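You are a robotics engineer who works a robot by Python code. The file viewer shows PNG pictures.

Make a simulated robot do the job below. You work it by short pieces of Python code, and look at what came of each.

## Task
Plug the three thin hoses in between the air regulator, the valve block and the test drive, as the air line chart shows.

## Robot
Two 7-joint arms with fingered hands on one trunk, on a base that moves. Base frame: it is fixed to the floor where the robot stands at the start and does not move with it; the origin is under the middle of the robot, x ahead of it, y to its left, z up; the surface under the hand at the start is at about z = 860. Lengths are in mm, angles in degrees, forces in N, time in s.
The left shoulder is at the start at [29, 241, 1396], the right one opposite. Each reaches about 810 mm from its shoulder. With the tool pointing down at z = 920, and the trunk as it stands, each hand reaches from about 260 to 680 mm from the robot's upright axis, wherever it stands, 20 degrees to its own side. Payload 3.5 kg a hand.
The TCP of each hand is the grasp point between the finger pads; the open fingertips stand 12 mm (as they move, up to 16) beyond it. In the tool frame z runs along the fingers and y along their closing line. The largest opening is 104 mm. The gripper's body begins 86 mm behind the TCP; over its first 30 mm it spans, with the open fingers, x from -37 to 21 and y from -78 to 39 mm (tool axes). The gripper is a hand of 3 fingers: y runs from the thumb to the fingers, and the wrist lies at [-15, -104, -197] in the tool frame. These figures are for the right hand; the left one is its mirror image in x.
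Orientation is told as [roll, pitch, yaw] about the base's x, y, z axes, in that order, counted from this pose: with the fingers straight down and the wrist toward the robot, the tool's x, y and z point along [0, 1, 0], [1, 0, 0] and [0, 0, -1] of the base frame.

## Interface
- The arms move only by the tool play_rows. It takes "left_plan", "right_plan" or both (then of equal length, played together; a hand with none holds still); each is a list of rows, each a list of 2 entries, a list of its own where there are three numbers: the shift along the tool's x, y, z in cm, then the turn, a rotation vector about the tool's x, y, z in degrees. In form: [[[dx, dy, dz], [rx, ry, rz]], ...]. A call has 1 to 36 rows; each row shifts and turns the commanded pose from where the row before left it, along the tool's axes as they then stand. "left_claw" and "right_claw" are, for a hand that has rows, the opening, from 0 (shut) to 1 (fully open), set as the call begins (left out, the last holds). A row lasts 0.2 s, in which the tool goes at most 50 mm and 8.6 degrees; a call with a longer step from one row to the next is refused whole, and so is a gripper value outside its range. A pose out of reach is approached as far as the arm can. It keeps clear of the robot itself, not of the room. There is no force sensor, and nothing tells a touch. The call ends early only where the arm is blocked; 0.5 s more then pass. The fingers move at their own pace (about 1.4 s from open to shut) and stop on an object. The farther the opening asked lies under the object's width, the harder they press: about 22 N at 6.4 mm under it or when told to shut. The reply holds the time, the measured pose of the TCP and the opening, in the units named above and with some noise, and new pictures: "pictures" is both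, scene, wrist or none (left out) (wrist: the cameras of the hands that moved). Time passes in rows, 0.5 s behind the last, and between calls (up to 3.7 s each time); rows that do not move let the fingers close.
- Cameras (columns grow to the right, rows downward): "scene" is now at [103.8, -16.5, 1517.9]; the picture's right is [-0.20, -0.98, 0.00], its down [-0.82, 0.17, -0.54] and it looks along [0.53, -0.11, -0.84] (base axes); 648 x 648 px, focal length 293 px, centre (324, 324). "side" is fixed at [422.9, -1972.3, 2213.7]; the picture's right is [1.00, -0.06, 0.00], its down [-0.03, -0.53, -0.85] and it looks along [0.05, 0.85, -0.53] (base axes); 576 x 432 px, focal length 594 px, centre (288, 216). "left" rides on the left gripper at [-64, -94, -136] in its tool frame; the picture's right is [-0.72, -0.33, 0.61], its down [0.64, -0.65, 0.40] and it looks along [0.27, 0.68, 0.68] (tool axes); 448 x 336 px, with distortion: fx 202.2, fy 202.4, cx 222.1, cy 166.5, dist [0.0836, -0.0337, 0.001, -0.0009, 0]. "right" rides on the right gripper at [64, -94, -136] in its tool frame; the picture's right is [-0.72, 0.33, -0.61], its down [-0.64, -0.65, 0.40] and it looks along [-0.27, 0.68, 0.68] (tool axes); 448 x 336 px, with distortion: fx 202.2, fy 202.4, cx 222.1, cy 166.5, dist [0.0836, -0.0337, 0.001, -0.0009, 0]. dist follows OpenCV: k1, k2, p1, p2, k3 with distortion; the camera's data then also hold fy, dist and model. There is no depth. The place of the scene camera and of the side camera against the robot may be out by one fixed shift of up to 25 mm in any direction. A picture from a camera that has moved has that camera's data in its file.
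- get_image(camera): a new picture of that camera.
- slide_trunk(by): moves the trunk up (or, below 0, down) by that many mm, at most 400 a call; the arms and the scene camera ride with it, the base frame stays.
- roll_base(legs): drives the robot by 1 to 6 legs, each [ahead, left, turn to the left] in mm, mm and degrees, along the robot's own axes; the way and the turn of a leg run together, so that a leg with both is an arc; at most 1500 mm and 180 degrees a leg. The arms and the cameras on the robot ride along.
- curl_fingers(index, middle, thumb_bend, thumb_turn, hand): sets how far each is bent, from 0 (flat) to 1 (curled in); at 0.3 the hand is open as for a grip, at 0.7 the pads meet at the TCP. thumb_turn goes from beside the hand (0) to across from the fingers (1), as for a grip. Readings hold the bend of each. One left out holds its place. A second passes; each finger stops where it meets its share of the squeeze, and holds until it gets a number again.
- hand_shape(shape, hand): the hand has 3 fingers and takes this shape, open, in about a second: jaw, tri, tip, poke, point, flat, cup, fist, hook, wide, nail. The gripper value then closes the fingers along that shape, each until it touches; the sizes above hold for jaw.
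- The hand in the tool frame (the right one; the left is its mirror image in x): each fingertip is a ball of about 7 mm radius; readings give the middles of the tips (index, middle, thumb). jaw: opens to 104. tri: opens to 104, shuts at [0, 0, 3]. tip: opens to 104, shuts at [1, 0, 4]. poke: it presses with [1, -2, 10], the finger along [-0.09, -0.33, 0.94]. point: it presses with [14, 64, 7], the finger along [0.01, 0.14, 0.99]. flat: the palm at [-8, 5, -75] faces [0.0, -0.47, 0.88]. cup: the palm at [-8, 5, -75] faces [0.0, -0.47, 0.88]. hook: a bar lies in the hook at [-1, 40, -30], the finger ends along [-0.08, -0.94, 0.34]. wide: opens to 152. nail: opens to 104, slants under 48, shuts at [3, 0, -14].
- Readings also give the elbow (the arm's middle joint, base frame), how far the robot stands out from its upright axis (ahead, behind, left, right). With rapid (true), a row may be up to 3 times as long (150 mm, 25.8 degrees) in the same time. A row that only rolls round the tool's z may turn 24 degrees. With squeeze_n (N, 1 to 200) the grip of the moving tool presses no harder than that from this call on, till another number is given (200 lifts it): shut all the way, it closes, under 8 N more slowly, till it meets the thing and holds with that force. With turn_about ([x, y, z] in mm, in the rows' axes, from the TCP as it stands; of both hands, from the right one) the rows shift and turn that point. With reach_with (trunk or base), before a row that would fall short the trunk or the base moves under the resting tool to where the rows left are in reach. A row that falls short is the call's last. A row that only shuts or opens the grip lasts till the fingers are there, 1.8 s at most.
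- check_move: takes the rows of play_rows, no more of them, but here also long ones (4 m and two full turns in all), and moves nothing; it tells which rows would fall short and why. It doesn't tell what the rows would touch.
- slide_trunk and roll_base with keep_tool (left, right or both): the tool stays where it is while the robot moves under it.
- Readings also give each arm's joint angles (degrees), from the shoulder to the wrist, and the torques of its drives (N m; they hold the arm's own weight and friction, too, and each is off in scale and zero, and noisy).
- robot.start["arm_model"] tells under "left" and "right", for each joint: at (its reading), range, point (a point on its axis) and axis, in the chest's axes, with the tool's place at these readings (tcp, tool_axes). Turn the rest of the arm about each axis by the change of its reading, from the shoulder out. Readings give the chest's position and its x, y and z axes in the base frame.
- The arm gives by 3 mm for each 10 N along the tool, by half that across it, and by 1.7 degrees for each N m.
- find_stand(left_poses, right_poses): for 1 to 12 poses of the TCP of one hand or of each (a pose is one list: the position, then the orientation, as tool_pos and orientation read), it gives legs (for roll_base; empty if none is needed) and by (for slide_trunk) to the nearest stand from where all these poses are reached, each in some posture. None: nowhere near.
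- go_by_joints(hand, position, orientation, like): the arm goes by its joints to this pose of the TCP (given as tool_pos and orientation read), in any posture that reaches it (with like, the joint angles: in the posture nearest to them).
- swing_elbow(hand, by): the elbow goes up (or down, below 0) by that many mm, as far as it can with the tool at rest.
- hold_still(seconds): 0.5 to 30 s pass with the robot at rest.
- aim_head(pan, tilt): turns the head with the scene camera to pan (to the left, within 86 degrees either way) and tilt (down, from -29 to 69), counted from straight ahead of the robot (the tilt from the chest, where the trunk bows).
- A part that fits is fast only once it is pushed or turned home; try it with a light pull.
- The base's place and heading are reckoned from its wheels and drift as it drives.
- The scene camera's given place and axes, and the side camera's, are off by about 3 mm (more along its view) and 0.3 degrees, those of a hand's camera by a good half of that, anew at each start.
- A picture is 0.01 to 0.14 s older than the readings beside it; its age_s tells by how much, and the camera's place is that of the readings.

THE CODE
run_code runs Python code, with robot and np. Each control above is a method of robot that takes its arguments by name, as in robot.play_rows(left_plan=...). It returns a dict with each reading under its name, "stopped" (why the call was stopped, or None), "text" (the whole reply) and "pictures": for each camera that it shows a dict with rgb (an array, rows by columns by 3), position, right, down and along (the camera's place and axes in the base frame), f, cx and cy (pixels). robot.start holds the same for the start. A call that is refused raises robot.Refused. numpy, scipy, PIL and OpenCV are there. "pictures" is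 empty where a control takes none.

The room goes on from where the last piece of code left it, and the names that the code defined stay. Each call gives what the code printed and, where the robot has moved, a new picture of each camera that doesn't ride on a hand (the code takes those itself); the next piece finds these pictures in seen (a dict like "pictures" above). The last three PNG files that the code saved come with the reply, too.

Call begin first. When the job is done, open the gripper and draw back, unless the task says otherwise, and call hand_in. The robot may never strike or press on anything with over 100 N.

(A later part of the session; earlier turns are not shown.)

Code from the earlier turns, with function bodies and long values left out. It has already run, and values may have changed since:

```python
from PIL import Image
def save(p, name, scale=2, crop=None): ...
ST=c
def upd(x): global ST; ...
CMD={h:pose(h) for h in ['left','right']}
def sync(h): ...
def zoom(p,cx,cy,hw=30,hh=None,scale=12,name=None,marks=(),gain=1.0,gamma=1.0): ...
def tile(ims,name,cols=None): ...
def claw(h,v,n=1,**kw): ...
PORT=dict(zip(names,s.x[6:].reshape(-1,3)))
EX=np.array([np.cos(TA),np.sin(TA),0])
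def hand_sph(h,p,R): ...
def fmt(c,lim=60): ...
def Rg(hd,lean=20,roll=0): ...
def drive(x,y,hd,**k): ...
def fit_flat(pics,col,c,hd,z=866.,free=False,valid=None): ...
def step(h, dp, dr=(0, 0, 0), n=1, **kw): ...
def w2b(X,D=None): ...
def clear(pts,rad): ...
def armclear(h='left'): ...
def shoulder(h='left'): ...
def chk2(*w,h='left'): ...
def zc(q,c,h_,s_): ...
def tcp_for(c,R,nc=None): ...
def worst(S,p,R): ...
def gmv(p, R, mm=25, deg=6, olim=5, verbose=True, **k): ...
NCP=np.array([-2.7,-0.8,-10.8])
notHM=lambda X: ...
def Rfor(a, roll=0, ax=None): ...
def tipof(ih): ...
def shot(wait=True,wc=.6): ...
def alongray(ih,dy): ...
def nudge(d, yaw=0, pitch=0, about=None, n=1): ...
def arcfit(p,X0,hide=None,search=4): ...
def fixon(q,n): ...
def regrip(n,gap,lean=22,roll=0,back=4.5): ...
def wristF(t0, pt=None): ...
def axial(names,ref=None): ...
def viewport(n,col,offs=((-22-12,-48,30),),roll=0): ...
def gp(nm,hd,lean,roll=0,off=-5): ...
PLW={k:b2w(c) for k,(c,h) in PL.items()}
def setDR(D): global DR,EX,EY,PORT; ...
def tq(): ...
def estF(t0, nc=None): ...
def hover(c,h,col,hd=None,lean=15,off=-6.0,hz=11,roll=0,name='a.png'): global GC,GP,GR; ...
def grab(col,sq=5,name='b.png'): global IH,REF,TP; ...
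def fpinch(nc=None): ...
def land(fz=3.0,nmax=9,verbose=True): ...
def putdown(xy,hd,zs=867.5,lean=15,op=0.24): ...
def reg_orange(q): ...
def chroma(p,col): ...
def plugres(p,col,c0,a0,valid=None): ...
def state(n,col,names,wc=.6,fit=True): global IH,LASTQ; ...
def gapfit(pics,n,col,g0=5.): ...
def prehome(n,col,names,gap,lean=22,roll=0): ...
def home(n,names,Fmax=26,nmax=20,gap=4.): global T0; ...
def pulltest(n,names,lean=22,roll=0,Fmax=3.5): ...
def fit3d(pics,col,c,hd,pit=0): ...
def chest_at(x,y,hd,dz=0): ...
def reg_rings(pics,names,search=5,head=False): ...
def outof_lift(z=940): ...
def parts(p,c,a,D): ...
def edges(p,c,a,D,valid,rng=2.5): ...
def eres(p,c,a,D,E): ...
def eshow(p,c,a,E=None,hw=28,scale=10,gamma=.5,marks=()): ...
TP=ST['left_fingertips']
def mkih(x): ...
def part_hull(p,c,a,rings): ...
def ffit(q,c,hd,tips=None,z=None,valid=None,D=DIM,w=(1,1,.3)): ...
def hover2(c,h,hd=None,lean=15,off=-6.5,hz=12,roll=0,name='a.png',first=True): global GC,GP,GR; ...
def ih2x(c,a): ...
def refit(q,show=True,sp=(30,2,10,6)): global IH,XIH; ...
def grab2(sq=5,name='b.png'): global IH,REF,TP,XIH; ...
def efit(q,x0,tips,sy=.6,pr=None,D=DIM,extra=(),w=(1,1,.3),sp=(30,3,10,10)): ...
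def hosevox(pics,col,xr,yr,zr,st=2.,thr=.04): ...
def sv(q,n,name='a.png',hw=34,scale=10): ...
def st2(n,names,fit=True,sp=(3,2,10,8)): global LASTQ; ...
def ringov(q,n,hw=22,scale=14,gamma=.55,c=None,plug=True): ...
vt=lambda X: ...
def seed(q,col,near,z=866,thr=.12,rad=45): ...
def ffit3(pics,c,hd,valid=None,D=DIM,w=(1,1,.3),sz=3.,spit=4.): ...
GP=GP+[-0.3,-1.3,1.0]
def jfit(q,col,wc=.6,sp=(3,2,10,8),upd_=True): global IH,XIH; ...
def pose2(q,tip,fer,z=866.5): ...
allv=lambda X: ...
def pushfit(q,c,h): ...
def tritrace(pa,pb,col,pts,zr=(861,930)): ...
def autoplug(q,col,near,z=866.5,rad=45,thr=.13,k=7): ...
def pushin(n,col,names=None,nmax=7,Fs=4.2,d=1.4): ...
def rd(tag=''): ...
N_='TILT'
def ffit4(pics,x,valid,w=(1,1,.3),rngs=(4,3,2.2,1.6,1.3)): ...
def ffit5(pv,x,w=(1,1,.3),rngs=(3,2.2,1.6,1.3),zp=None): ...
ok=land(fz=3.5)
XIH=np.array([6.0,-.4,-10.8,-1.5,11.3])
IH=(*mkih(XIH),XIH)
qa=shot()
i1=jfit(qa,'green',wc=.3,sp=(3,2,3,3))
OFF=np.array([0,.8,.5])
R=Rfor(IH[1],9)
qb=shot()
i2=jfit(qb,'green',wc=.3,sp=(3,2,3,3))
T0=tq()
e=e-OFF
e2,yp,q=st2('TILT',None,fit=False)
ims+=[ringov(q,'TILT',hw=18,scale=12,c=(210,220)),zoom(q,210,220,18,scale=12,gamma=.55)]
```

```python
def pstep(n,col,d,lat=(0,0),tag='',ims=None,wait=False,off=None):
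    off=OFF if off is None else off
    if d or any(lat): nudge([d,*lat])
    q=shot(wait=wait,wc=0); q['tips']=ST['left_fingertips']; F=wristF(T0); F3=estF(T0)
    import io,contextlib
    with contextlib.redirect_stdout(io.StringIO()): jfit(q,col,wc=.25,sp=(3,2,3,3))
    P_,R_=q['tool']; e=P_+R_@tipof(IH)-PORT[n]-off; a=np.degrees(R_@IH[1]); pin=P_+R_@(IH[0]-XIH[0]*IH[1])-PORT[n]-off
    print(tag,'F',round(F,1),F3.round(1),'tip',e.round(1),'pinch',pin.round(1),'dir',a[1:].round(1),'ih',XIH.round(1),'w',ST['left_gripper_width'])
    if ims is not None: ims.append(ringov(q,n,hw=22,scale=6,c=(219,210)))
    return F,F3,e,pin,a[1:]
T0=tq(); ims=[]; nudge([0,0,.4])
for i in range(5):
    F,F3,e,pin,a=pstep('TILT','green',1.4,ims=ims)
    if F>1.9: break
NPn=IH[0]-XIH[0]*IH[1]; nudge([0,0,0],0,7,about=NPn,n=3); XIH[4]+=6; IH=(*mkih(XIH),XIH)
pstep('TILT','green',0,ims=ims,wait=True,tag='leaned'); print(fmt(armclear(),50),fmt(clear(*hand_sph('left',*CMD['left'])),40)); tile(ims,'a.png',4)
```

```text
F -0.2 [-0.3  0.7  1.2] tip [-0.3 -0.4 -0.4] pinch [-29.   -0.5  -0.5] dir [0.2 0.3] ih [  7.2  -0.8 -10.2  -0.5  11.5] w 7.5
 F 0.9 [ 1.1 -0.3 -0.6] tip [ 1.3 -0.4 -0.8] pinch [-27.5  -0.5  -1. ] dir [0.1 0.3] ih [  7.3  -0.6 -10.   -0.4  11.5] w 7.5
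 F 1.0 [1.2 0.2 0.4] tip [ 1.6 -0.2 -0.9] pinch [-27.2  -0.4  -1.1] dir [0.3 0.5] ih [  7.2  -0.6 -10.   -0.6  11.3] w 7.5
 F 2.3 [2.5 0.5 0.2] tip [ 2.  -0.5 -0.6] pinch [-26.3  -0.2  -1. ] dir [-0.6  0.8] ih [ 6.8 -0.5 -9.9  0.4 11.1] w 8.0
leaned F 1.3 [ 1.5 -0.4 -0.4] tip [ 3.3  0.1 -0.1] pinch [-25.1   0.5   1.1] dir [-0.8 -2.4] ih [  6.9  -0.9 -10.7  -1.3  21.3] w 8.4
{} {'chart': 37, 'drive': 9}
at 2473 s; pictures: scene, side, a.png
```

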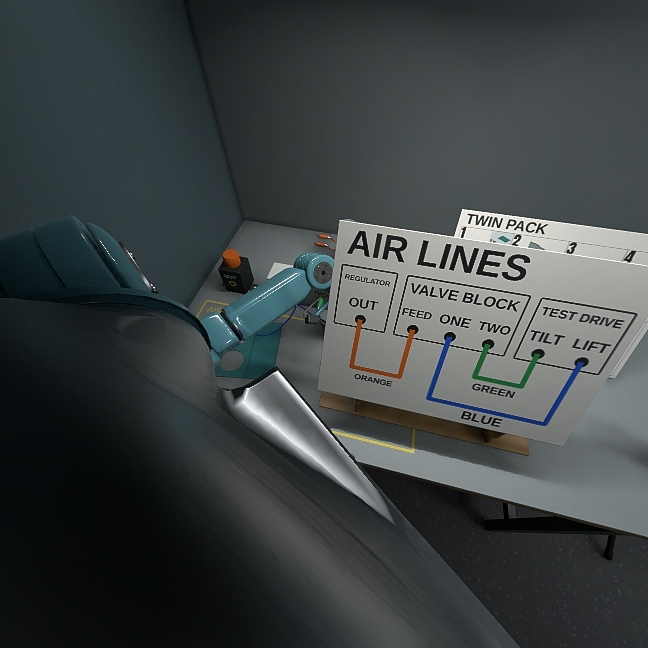

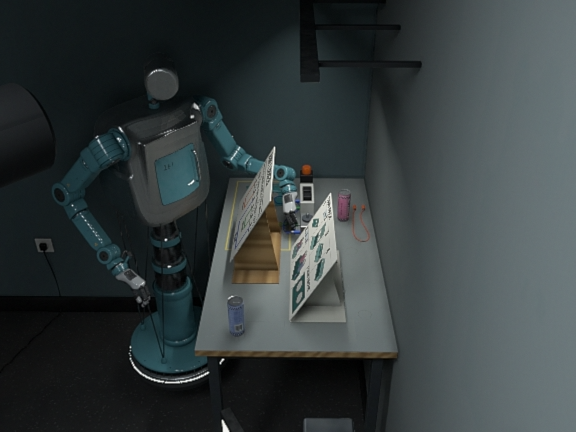

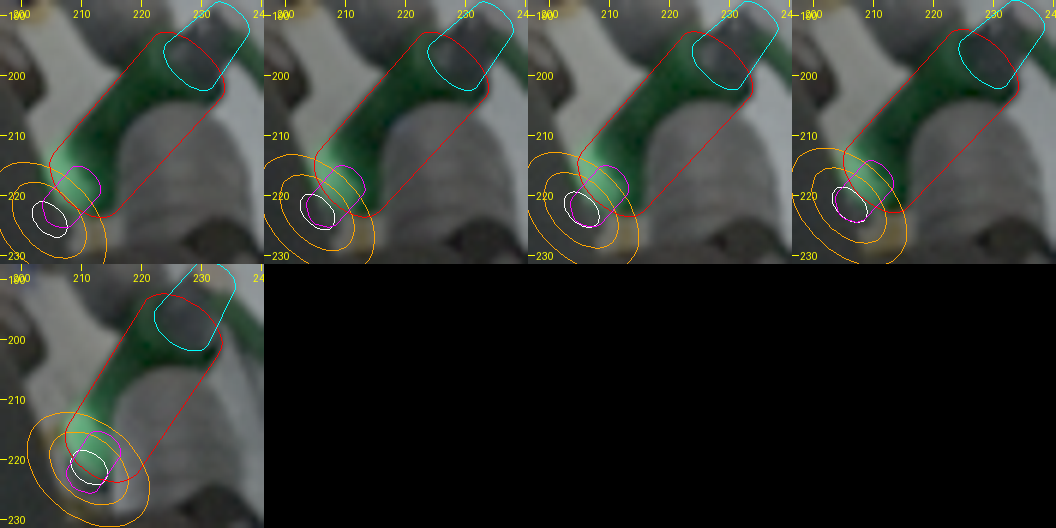

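```python
def press(n,col,Fmax,nmax,d=1.4,ims=None,last=None):
    L=[]; a=last if last is not None else np.zeros(2)
    for i in range(nmax):
        o=a[0]-a[1]; dl=np.clip(.55*22*np.radians(o)/2,-.7,.7)
        F,F3,e,pin,a=pstep(n,col,d,(dl,-dl),ims=ims); L.append((F,e[0],pin[0]))
        if F>Fmax or XIH[2]>-8.3 or XIH[0]<2.0 or abs(a[0]-a[1])>12: break
    return L,a
ims=[]; claw('left',0.0,squeeze_n=13); F,F3,e,pin,a=pstep('TILT','green',0,(0,-.4),ims=ims,tag='sq13')
L,a=press('TILT','green',7.5,6,ims=ims,last=a); tile(ims,'a.png',4)
```

```text
sq13 F 1.5 [ 2.  -1.4 -1.9] tip [ 3.4 -0.3  0.1] pinch [-25.1   0.2   0.8] dir [-0.9 -1.5] ih [  7.   -0.9 -10.6  -1.   20.4] w 7.8
 F 3.9 [ 4.3  0.3 -1.2] tip [ 2.8 -0.2 -0.7] pinch [-25.1   0.5  -1.3] dir [-1.5  1.4] ih [  6.4  -0.6 -10.3   0.2  17.5] w 7.9
 F 3.9 [3.6 1.6 1.5] tip [ 4.3 -0.7 -0.8] pinch [-24.2  -0.7  -0.4] dir [-0.2 -0.8] ih [  6.9  -0.6 -10.5  -1.7  19.3] w 7.8
 F 6.4 [ 6.9 -0.3 -0.9] tip [ 4.4 -0.9 -1. ] pinch [-24.   -0.8  -0.7] dir [-0.1 -0.7] ih [  6.8  -0.6 -10.5  -1.8  19.1] w 7.8
 F 6.9 [ 7.3  0.5 -0.2] tip [ 5.3 -0.3  0.3] pinch [-22.7  -1.4   0.5] dir [ 2.3 -0.2] ih [  6.5  -0.5 -10.5  -4.2  18.2] w 7.8
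 F 7.4 [ 7.8  0.3 -0.5] tip [ 5.6 -0.1  0.1] pinch [-22.1  -1.6  -0.2] dir [3.  0.6] ih [  6.2  -0.5 -10.4  -4.8  17.3] w 7.9
 F 8.9 [ 9.6  0.  -1.3] tip [ 6.1 -0.2  0.2] pinch [-20.7  -1.5  -0.6] dir [2.8 1.7] ih [  5.4  -0.4 -10.4  -4.4  16.2] w 7.9
at 2477 s; pictures: scene, side, a.png
```

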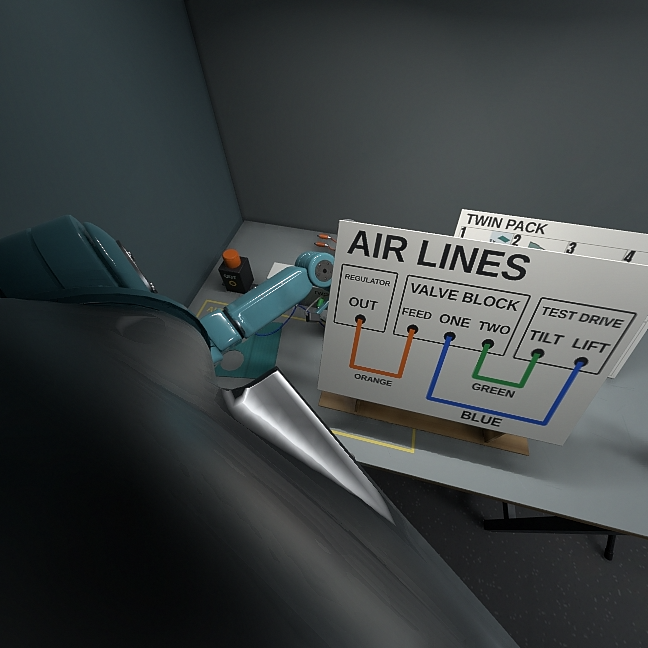

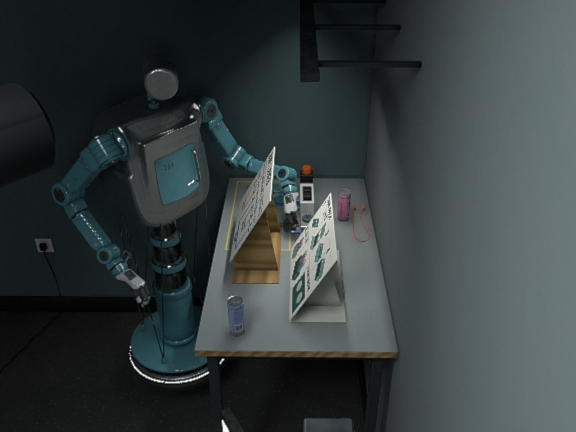

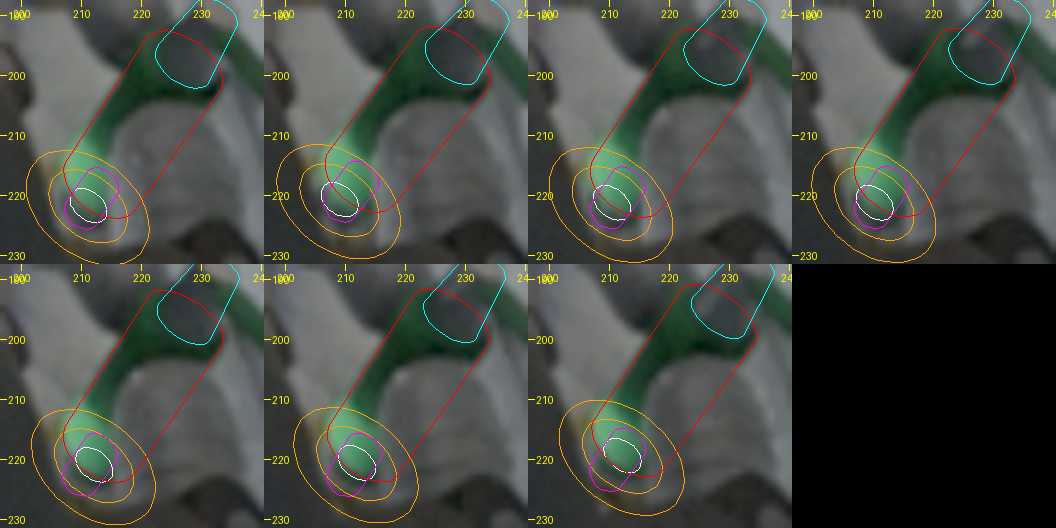

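```python
def press(n,col,Fmax,nmax,d=1.4,ims=None,last=None,pin=None,done=8.6):
    L=[]; a=last if last is not None else np.zeros(2); pin=np.zeros(3) if pin is None else pin
    for i in range(nmax):
        o=a[0]-a[1]; dl=.55*22*np.radians(o)/2; cm=-.35*(pin[1]+pin[2])/2
        F,F3,e,pin,a=pstep(n,col,d,(np.clip(dl+cm,-.8,.8),np.clip(-dl+cm,-.8,.8)),ims=ims); L.append((F,e[0],pin[0]))
        if F>Fmax or XIH[2]>-8.0 or XIH[0]<1.5 or abs(a[0]-a[1])>12: break
    return L,a,pin
ims=[]; claw('left',0.0,squeeze_n=22); F,F3,e,pin,a=pstep('TILT','green',0,(.8,.2),ims=ims,tag='sq22')
L,a,pin=press('TILT','green',19,10,ims=ims,last=a,pin=pin); tile(ims,'a.png',4)
```

```text
sq22 F 7.5 [7.5 0.8 1.3] tip [5.5 2.3 1.6] pinch [-20.4  -0.1  -0.2] dir [5.3 3.9] ih [  4.6  -0.6 -10.3  -6.5  13.5] w 7.2
 F 9.0 [ 9.7  0.3 -1. ] tip [5.6 2.7 1.8] pinch [-20.3  -0.1  -0.7] dir [6.2 5.4] ih [  4.7  -0.5 -10.2  -7.   11.9] w 7.2
 F 11.0 [11.8  0.5 -1.4] tip [6.3 2.5 1.8] pinch [-19.2  -0.1  -1.1] dir [5.6 6.3] ih [  4.4  -0.5 -10.2  -6.5  11. ] w 7.2
 F 12.5 [13.2  1.4 -0.8] tip [7.1 2.3 1.7] pinch [-18.5  -0.4  -1.1] dir [6.1 6.1] ih [  4.3  -0.5 -10.3  -7.1  11.1] w 7.2
 F 14.7 [15.6 -0.  -1.4] tip [6.2 3.  1.5] pinch [-19.3   0.3  -1. ] dir [6.  5.6] ih [  4.2  -0.5 -10.3  -7.   11.7] w 7.2
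 F 11.7 [12.2  1.  -0.4] tip [9.1 2.7 1.5] pinch [-16.    0.   -1.1] dir [5.9 6. ] ih [  3.9  -0.4 -10.5  -6.8  11.3] w 7.1
 F 12.6 [12.9  1.8  0.7] tip [9.4 2.4 1.9] pinch [-15.4  -0.3  -0.6] dir [6.1 5.8] ih [  3.6  -0.6 -10.8  -7.1  11.6] w 7.1
 F 14.7 [15.3  1.9  0. ] tip [9.8 2.  1.9] pinch [-14.7  -0.6  -0.6] dir [6.  5.8] ih [  3.3  -0.6 -10.6  -7.   11.4] w 7.1
 F 15.7 [16.1  4.   0.6] tip [9.4 2.3 1.4] pinch [-15.   -0.4  -1.1] dir [6.3 5.7] ih [  3.1  -0.6 -10.7  -7.3  11.5] w 7.1
 F 18.2 [18.5  4.2  1.1] tip [10.   2.1  0.9] pinch [-13.9  -0.3  -1.3] dir [5.7 5.2] ih [  2.7  -0.6 -10.7  -7.   12. ] w 7.1
 F 20.4 [21.   4.5 -0.3] tip [11.3  0.7  0.1] pinch [-12.2  -1.2  -1.5] dir [4.5 3.9] ih [  2.2   0.2 -10.1  -6.1  13.4] w 7.2
at 2482 s; pictures: scene, side, a.png
```

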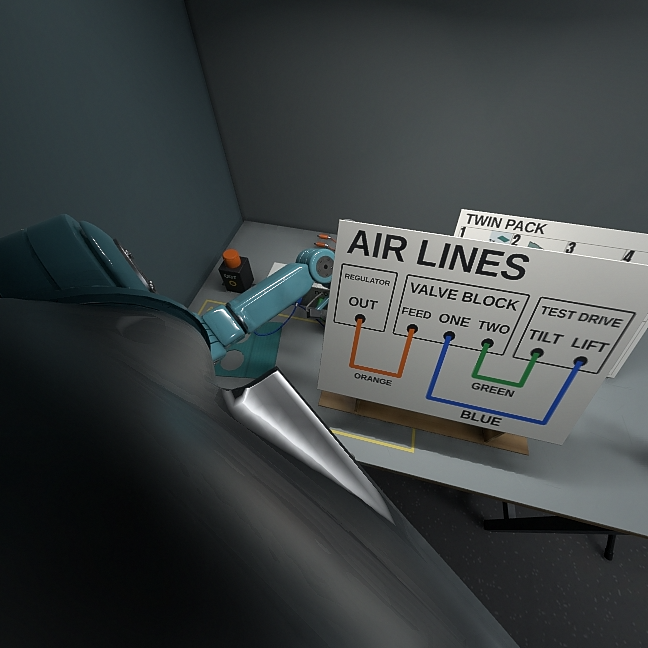

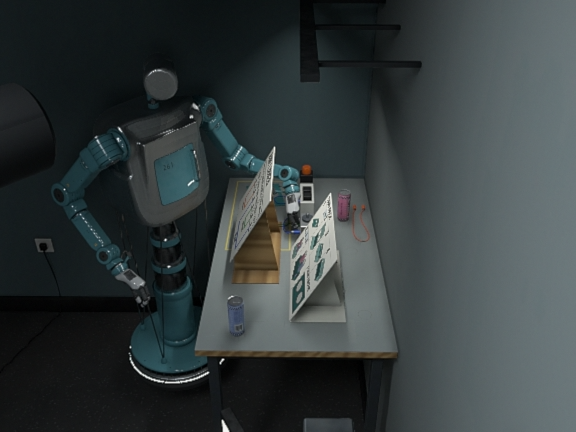

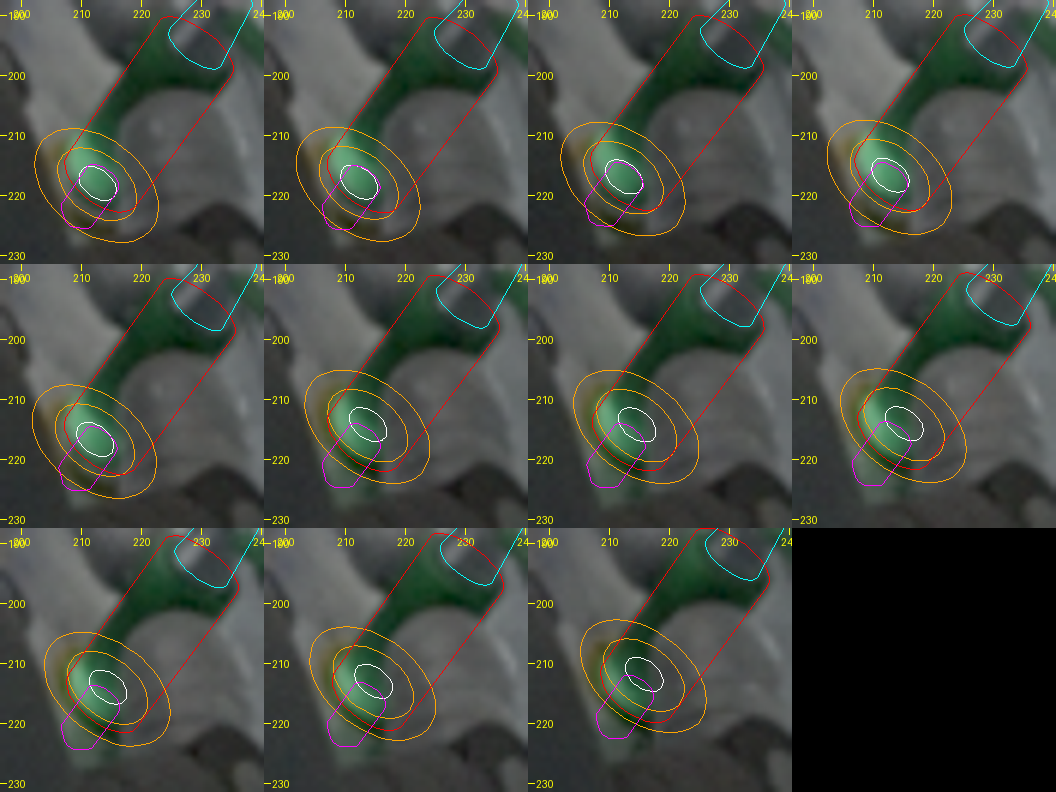

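```python
def ease_pull(Fp=-4.0):
    F=wristF(T0); nudge([-0.5*F,0,0],n=3); claw('left',0.0,squeeze_n=12)
    for i in range(10):
        F=wristF(T0); F3=estF(T0); print('  F',round(F,1),F3.round(1),'pinch',(fpinch()-PORT[N_]).round(1))
        if F<Fp: break
        nudge([-1.6,np.clip(-.25*F3[1],-.8,.8),np.clip(-.25*F3[2],-.8,.8)])
    nudge([-.5*F,0,0]); claw('left',0.22,squeeze_n=5); step('left',[-5,0,42],n=5)
N_='TILT'; ease_pull()
Q=[]
for off,R in (([-26,0,45],Rg(0,14,8)),([-30,-22,50],Rg(0,8,8))):
    gmv(PORT['TILT']+off,R,verbose=False); q=shot(); Q.append(q)
print([round(gapfit([q],'TILT','green',1.),1) for q in Q])
tile([zc(q,PORT['TILT']-12*EX,26,10) for q in Q],'a.png',3); save(Q[-1],'b.png',2)
```

```text
F 6.4 [6.1 2.3 1.2] pinch [-14.5   2.5  -0. ]
  F 4.3 [3.9 2.9 2.5] pinch [-15.4   2.3   0.3]
  F 1.8 [1.2 1.2 1.9] pinch [-15.9   1.6   0.1]
  F -0.4 [-0.5  0.8  0.1] pinch [-16.    1.6   0.2]
  F -2.5 [-3.   2.1  1.1] pinch [-16.6   2.2  -0.4]
  F -3.7 [-4.3  1.5  1. ] pinch [-16.4   1.6  -0.6]
  F -6.4 [-7.2  1.   1.2] pinch [-17.9   0.6   0.5]
[np.float64(-2.3), np.float64(-3.8)]
at 2493 s; pictures: scene, side, a.png, b.png
```

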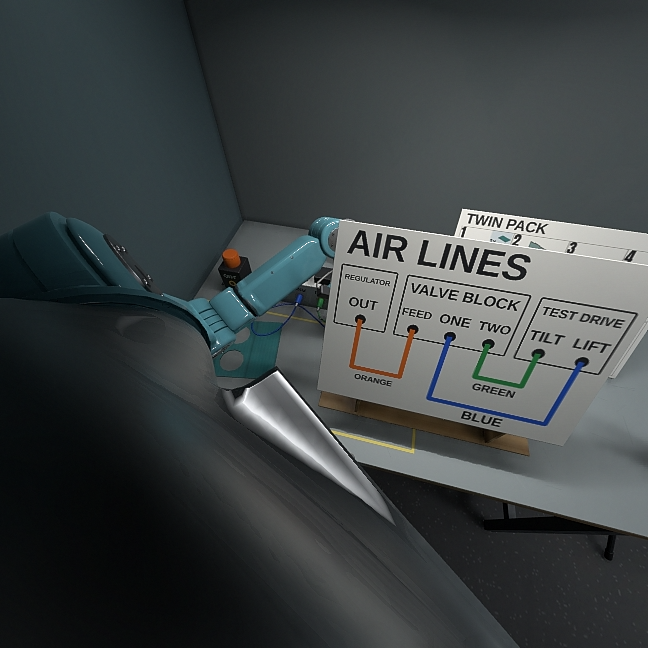

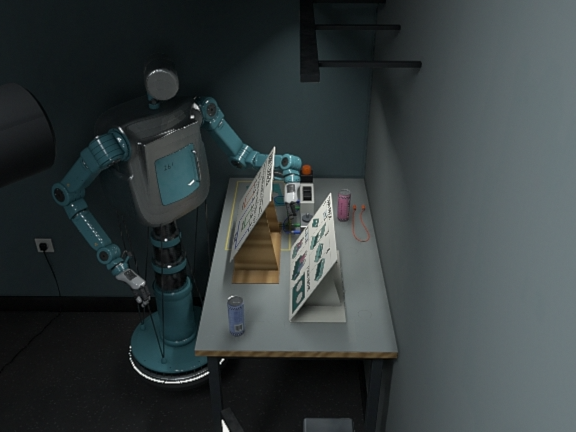

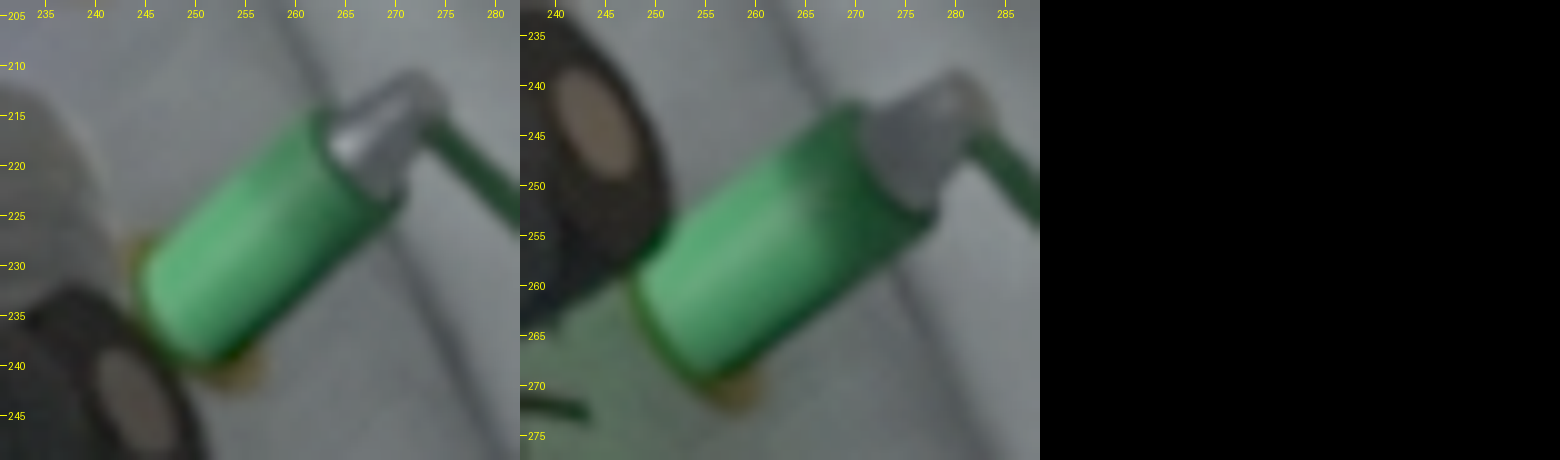

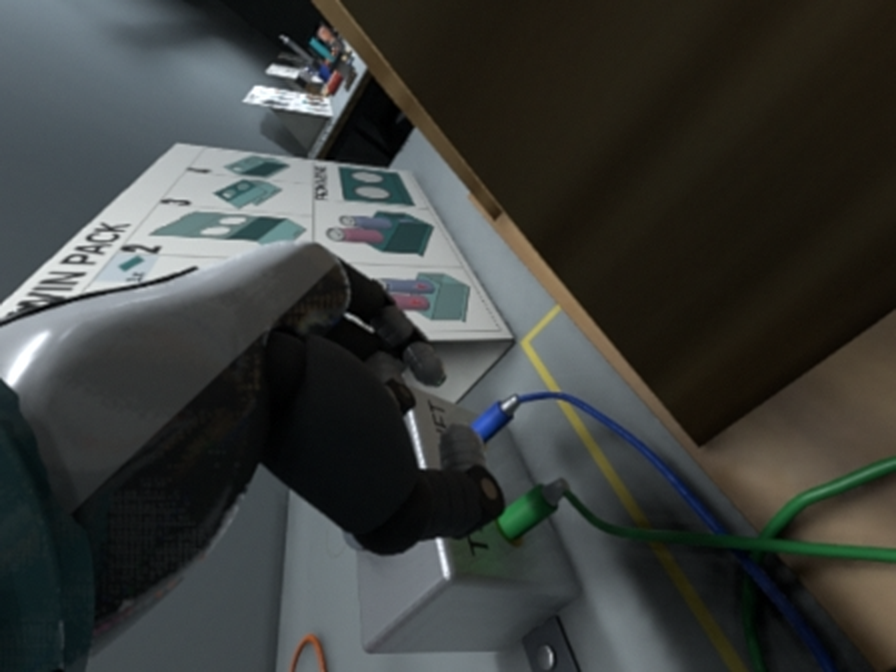

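```python
R=Rg(0,12,8); gmv(tcp_for([535,175,990],R,NCP),R,verbose=False); gmv(tcp_for([535,260,1020],R,NCP),R,verbose=False)
R=Rg(20,10,0); gmv(tcp_for([600,350,1040],R,NCP),R); q=shot(); save(q,'a.png',2)
print(PLW,{k:(w2b(v[0]) if hasattr(v[0],'__len__') else w2b(v)) for k,v in PLW.items()})
```

```text
at [607.2, 351.4, 1028.6] [9.9, -0.1, -70.1] q [-4.1, 48.3, 28.6, 101.3, 69.6, -79.0, -46.7] elb [299.6, 531.2, 1140.3] arm {'lwall': 45} hand path {} t 2497.0
{'b1': array([789.57, 489.99, 866.  ]), 'b2': array([826.66, 476.56, 866.  ]), 'o1': array([843.95, 257.48, 866.  ]), 'o2': array([883.34, 255.36, 866.  ])} {'b1': array([735.85, 588.79, 866.  ]), 'b2': array([773.78, 577.94, 866.  ]), 'o1': array([806.1 , 360.57, 866.  ]), 'o2': array([845.54, 361.16, 866.  ])}
at 2498 s; pictures: scene, side, a.png
```

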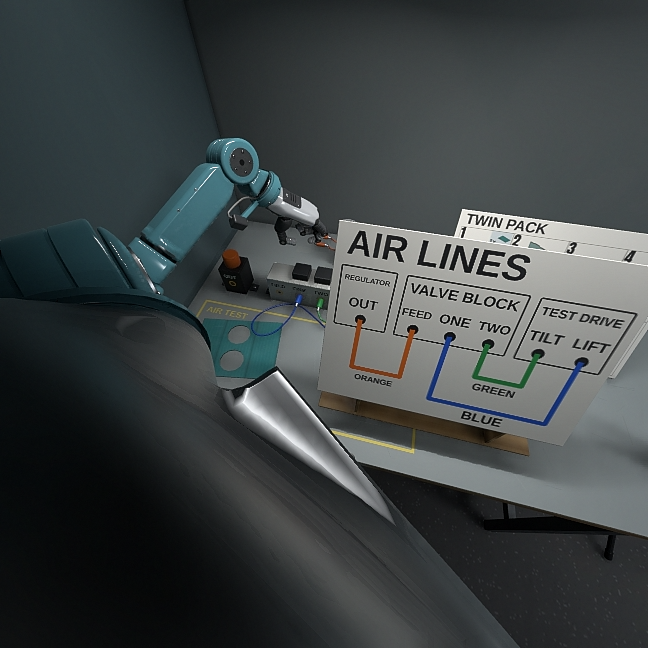

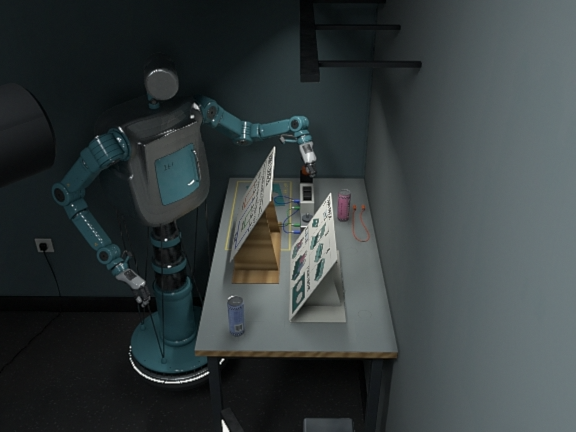

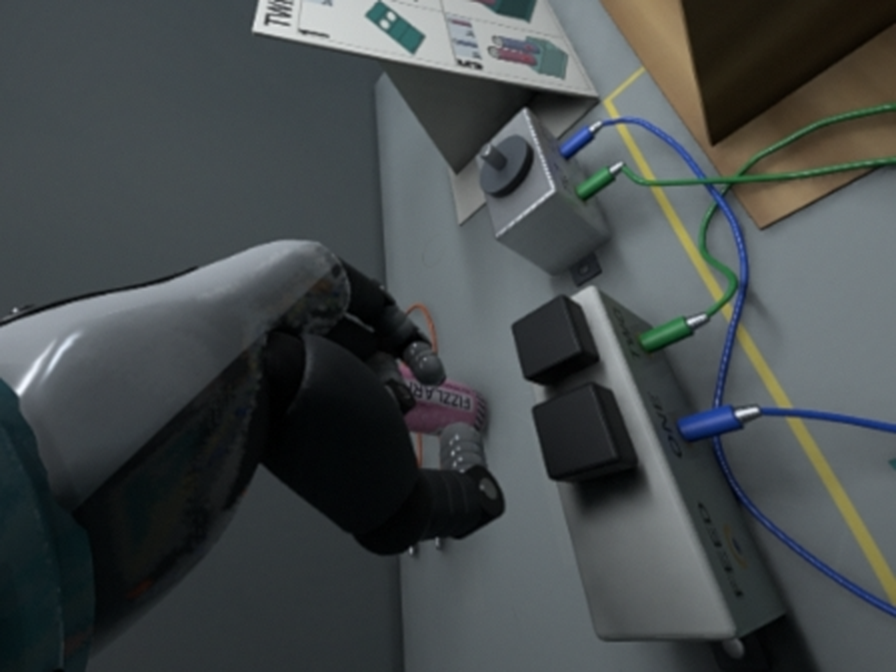

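```python
upd(robot.swing_elbow(hand='left',by=-45)); sync('left'); print(ST['left_elbow'],fmt(armclear(),90))
R=Rg(40,10,0); gmv(tcp_for([660,385,1035],R,NCP),R)
r=drive(8,185,-43,keep_tool='left'); print(r['stopped'], fmt(armclear(),90))
r=drive(10,200,-50,keep_tool='left'); print(r['stopped'], fmt(armclear(),90))
r=upd(robot.slide_trunk(by=-57,keep_tool='left')); sync('left'); sync('right'); print(r['stopped'],fmt(armclear(),90),shoulder(),ST['left_elbow'])
q=shot(); save(q,'a.png',2)
```

```text
[309.1, 463.7, 1094.8] {}
at [663.5, 388.8, 1023.8] [10.3, 0.0, -49.9] q [14.0, 34.3, 36.0, 92.2, 43.2, -88.0, -45.7] elb [328.8, 454.5, 1102.1] arm {} hand path {} t 2499.7
left [663.9, 389.7, 1023.5] [10.2, 0.2, -49.6] w 23.1 q [2.4, 32.4, 49.7, 100.8, 44.8, -90.4, -43.9] elb [336.3, 458.9, 1087.4]
right [-70.9, -120.1, 734.3] [0.1, -9.8, -42.4] w 20.8 q [-47.5, 9.7, 0.7, 97.7, -18.5, -0.6, 28.0] elb [-316.3, 88.5, 1119.0]
 base [12.5, 185.9, -42.9] chest [20.5, 172.9, 1332.3] [0.7321, -0.6795, -0.0485] out [401.0, 243.0, 641.0, 343.0] t 2501.5
None {}
left [663.0, 389.8, 1023.7] [10.5, 0.1, -49.6] w 23.1 q [-4.7, 30.4, 60.7, 103.8, 46.0, -91.3, -44.4] elb [335.8, 451.5, 1084.8]
right [-109.8, -92.9, 734.3] [0.0, -10.0, -49.6] w 20.8 q [-47.5, 9.7, 0.7, 97.7, -18.5, -0.5, 28.0] elb [-329.4, 143.2, 1120.2]
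 base [3.4, 202.5, -50.1] chest [17.2, 187.0, 1332.7] [0.6422, -0.765, -0.0487] out [339.0, 243.0, 663.0, 342.0] t 2503.0
None {}
None {} [ 219.72  318.55 1274.36] [361.9, 456.1, 1046.9]
at 2505 s; pictures: scene, side, a.png
```

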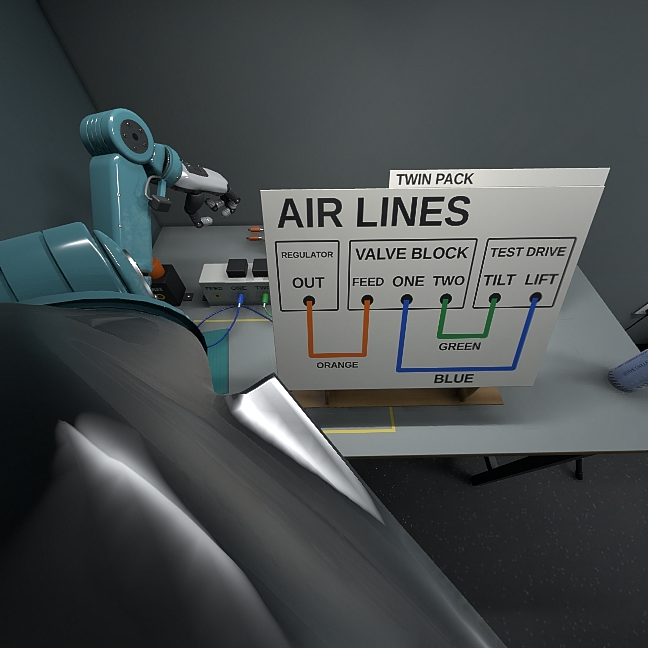

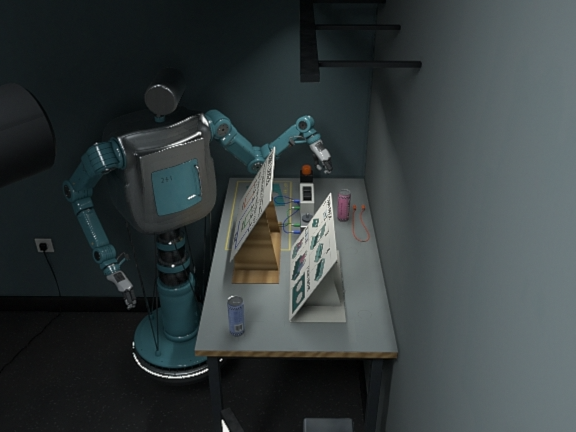

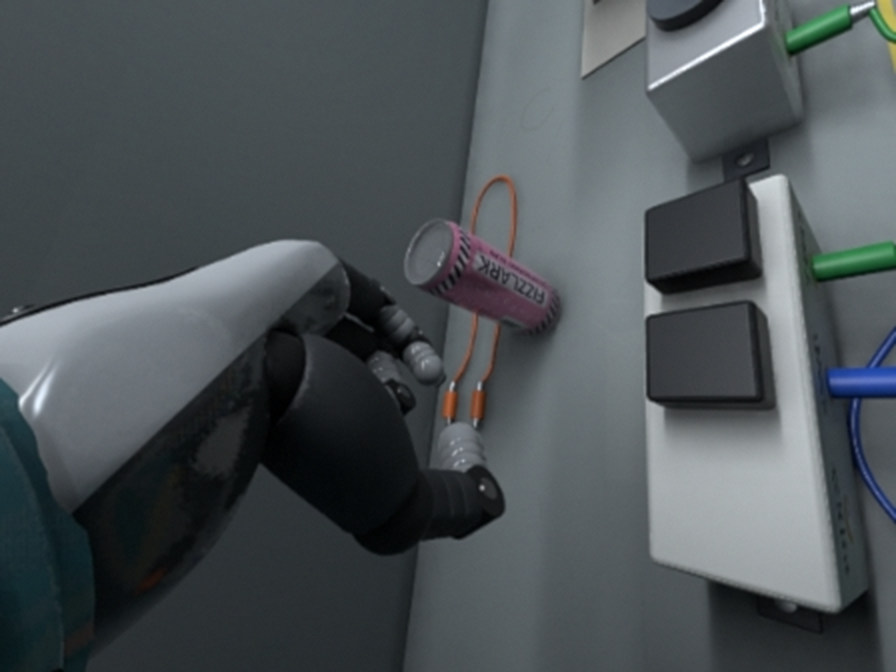

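```python
R=Rg(60,5,0); c=w2b(PLW['o1']); 
gmv(tcp_for(c+[-35,35,130],R,NCP),R,verbose=False); qa=shot()
gmv(tcp_for(c+[-12,12,75],R,NCP),R); qb=shot()
for nm in ('o1','o2'):
    for q in (qa,qb):
        try: print(nm,fit_flat([q],'orange',w2b(PLW[nm]),90,z=866.7,valid=notHM))
        except Exception as ex: print(nm,ex)
tile([Image.fromarray(q['rgb']).resize((672,504)) for q in (qa,qb)],'a.png',2)
g=c+[0,-6.5,0]
for hd in (65,72,79,86):
  for lean in (-4,3,10):
    R=Rg(hd,lean,0); p=tcp_for(g,R,NCP); print(hd,lean,fmt(clear(*hand_sph('left',p,R)),45),np.round(worst(shoulder(),p,R)))
```

```text
at [795.5, 375.1, 929.6] [5.2, 0.2, -29.9] q [16.1, 43.1, 44.5, 66.5, 35.3, -72.0, -32.5] elb [427.7, 412.0, 1075.7] arm {} hand path {'bwall': 27} t 2508.8
o1 (array([805.29, 360.77, 866.7 ]), np.float64(90.98285944290421))
o1 (array([805.27, 361.16, 866.7 ]), np.float64(90.75616822770458))
o2 (array([844.29, 361.43, 866.7 ]), np.float64(90.9750601422223))
o2 (array([844.17, 361.79, 866.7 ]), np.float64(90.95940802427356))
65 -4 {'pink': 32, 'bwall': 13, 'table': 13} [131. 563.]
65 3 {'pink': 24, 'bwall': 14, 'table': 13} [121. 550.]
65 10 {'pink': 20, 'bwall': 15, 'table': 14} [116. 539.]
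72 -4 {'pink': 19, 'bwall': 12, 'table': 13} [121. 554.]
72 3 {'pink': 12, 'bwall': 13, 'table': 13} [117. 544.]
72 10 {'pink': 10, 'bwall': 14, 'table': 14} [117. 535.]
79 -4 {'pink': 7, 'bwall': 11, 'table': 13} [116. 546.]
79 3 {'pink': 1, 'bwall': 12, 'table': 13} [117. 538.]
79 10 {'pink': 2, 'bwall': 12, 'table': 14} [121. 532.]
86 -4 {'pink': -5, 'bwall': 12, 'table': 13} [113. 540.]
86 3 {'pink': -7, 'bwall': 12, 'table': 13} [119. 535.]
86 10 {'pink': -6, 'bwall': 12, 'table': 14} [127. 532.]
at 2509 s; pictures: scene, side, a.png
```

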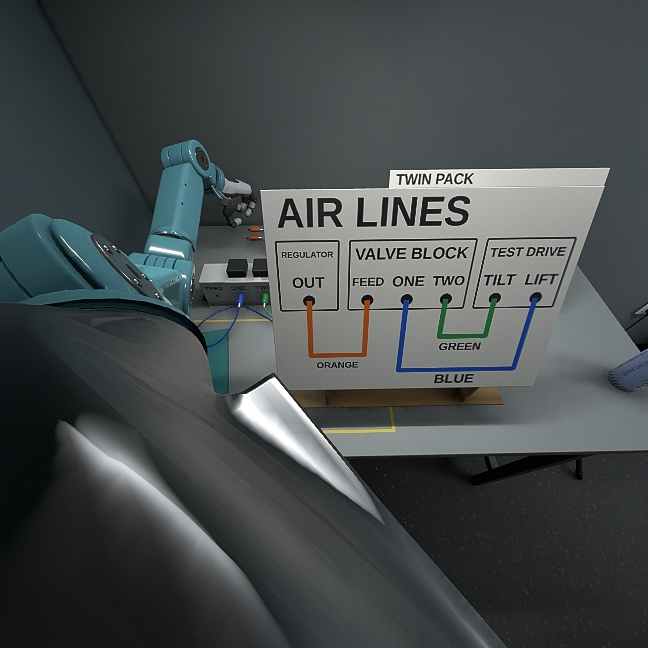

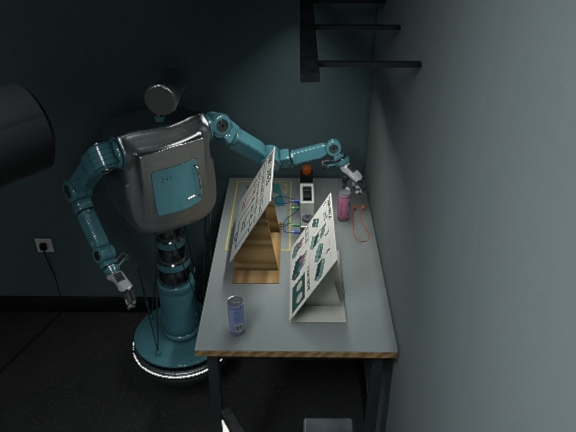

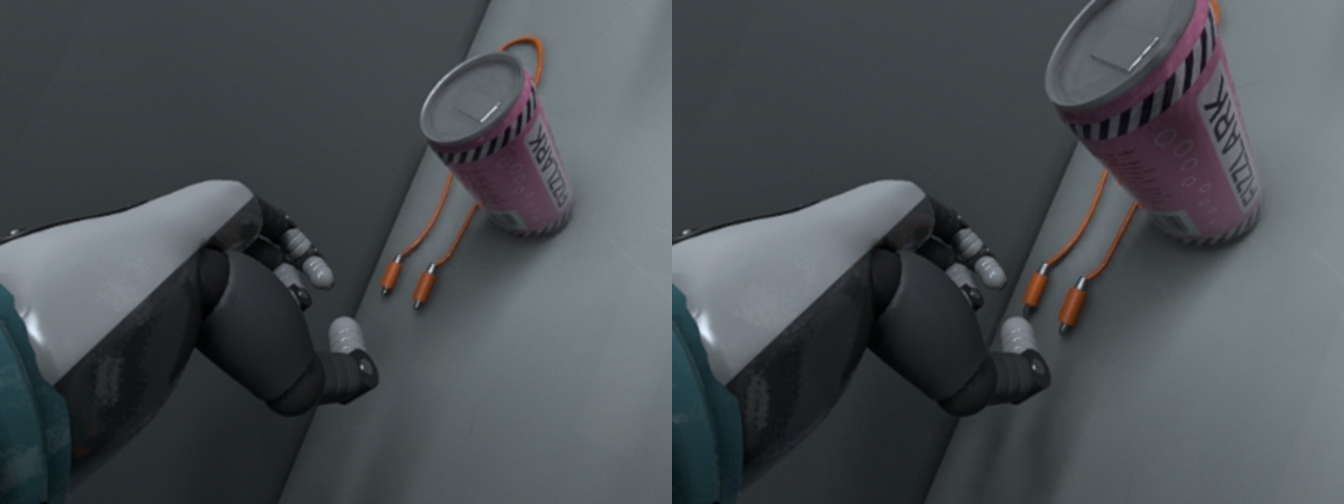

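```python
hover2(np.array([805.3,361.0,866.9]),90.9,hd=68,lean=4,off=-5.5,hz=14); print(fmt(armclear(),60)); save(shot(wait=False),'b.png',2)
```

```text
at [805.9, 357.1, 870.2] [4.1, -0.2, -22.2] q [20.0, 39.2, 40.7, 57.2, 28.8, -60.3, -26.8] elb [429.1, 388.1, 1068.8] arm {} hand path {'pink': 20, 'bwall': 14, 'table': 28} t 2511.4
plug [805.3  359.47 866.9 ] 84.2 pinch->goal [  0.52  -0.08 -14.24] cmd-P [ 1.11  1.42 -0.25]
{}
at 2512 s; pictures: scene, side, a.png, b.png
```

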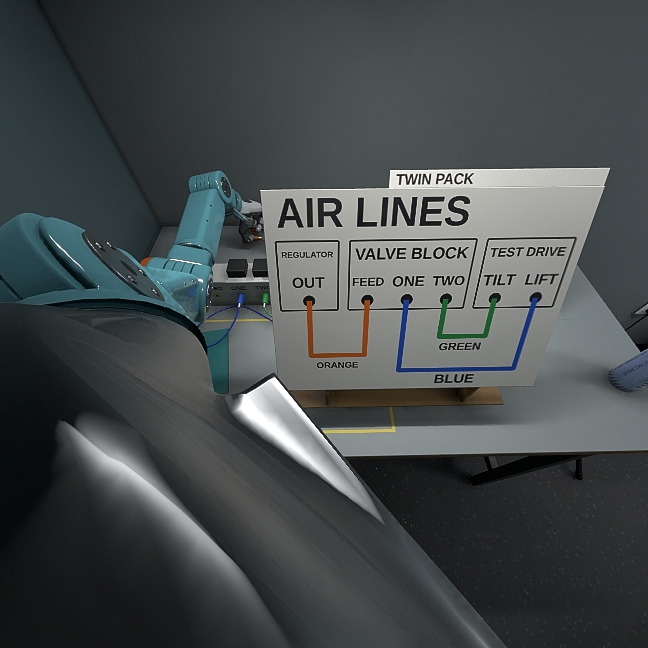

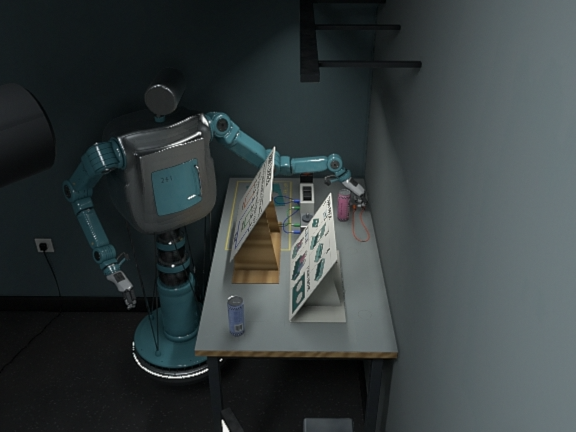

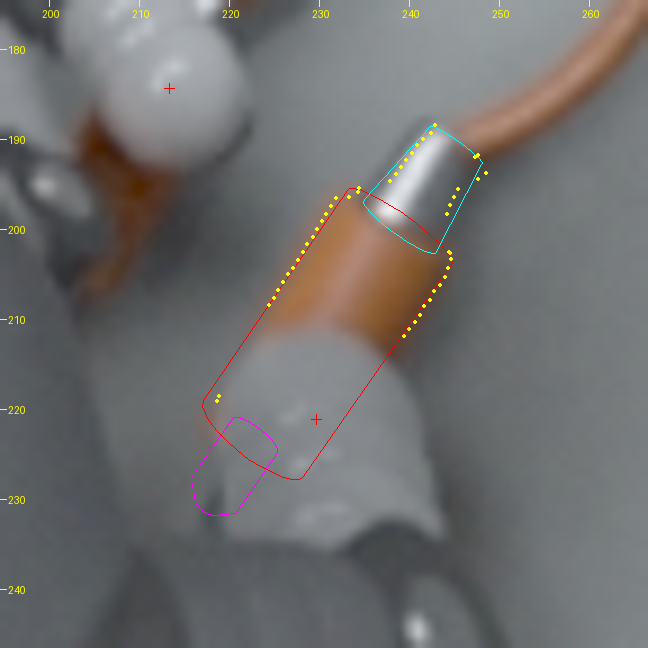

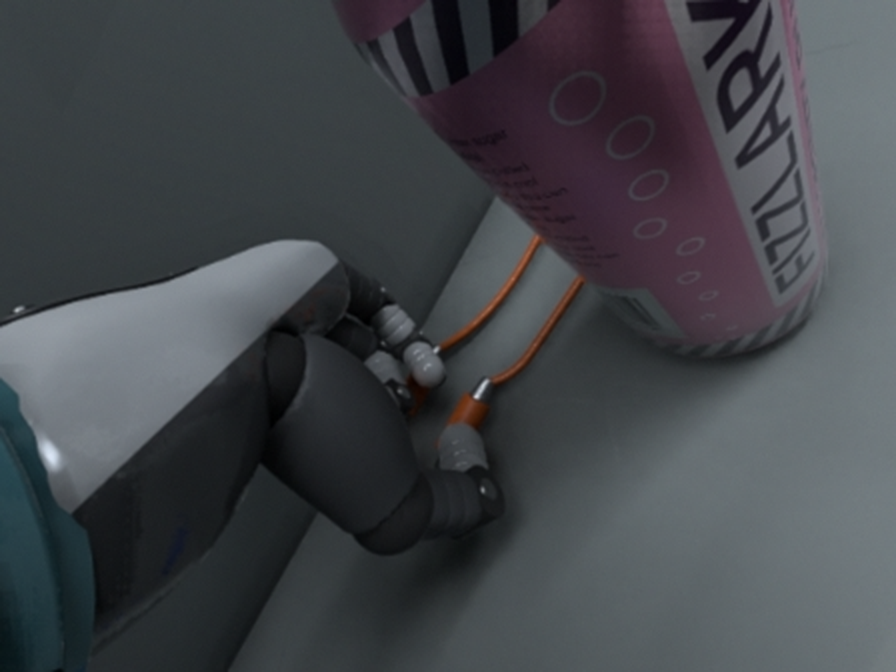

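```python
GC=(np.array([805.3,360.3,866.9]),90.9); GP=GP+[-.3,.5,0]
ok=land(fz=3.5,nmax=10); print(ok)
def grab3(col,lean,sq=5,name='b.png',up=16):
    global IH,XIH,TP
    claw('left',0.0,squeeze_n=sq); q=shot(wc=0); TP=ST['left_fingertips']; XIH=np.array([6.,-.6,-11.5,0.,lean]); print('closed w',ST['left_gripper_width'],TP[0],TP[2])
    i0=zoom(q,220,207,24,scale=9,gamma=.5); step('left',[0,0,up],n=3); q2=shot(); TP=ST['left_fingertips']; jfit(q2,col,wc=.4,sp=(6,3,15,15)); i2=jfit(q2,col,wc=.3,sp=(6,3,15,15)); print('lifted w',ST['left_gripper_width'])
    tile([i0,i2],name)
if ok: grab3('orange',4)
```

```text
dz 0.5 pinch [805.49 354.04 868.89] F [-0.07  0.77 -0.36]
   dz -0.5 pinch [805.49 354.45 868.46] F [-1.07  1.33 -0.52]
   dz -1.5 pinch [805.39 354.29 868.3 ] F [ 0.21  2.1  -2.32]
   dz -2.5 pinch [805.97 354.58 867.88] F [ 0.71  2.99 -3.63]
True
closed w 9.5 [-4.2, 11.2, -14.3] [-2.4, -14.1, -15.2]
  in hand [  5.86  -1.23 -12.5   -9.21   2.87] y0 -1.1
  in hand [  5.88  -1.26 -12.51 -11.66   0.07] y0 -1.1
lifted w 8.8
at 2519 s; pictures: scene, side, b.png
```

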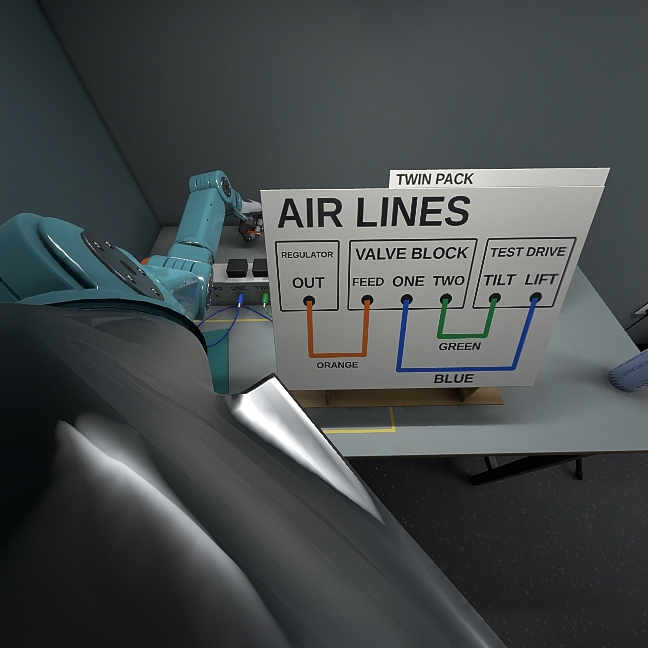

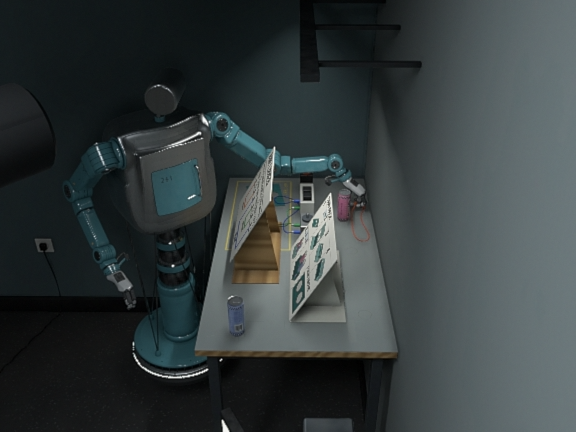

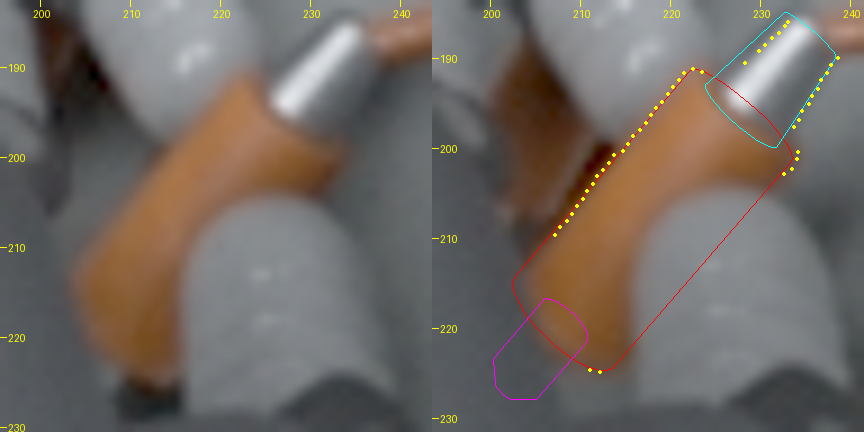

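```python
claw('left',0.0,squeeze_n=8)
W=[([800,410,895],Rg(75,6)),([792,480,915],Rg(88,10)),([785,535,960],Rg(95,12))]
for w,R in W: print(w,np.round(worst(shoulder(),tcp_for(w,R,NCP),R)),fmt(clear(*hand_sph('left',tcp_for(w,R,NCP),R)),60))
print(chk2(*[(tcp_for(w,R,NCP),R) for w,R in W]))
Q=[]
for w,R in W:
    gmv(tcp_for(w,R,NCP),R,mm=16,verbose=False); Q.append(shot(wait=False))
print(ST['left_joint angles'],fmt(armclear(),60))
tile([Image.fromarray(q['rgb']).resize((672,504)) for q in Q],'a.png',2)
```

```text
[800, 410, 895] [ 80. 529.] {'pink': 53, 'bwall': 19, 'table': 43}
[792, 480, 915] [ 57. 520.] {'bwall': 26}
[785, 535, 960] [ 36. 515.] {'bwall': 34}
OK
[7.6, 46.1, 57.6, 67.2, 14.0, -70.5, -8.8] {}
at 2524 s; pictures: scene, side, a.png
```

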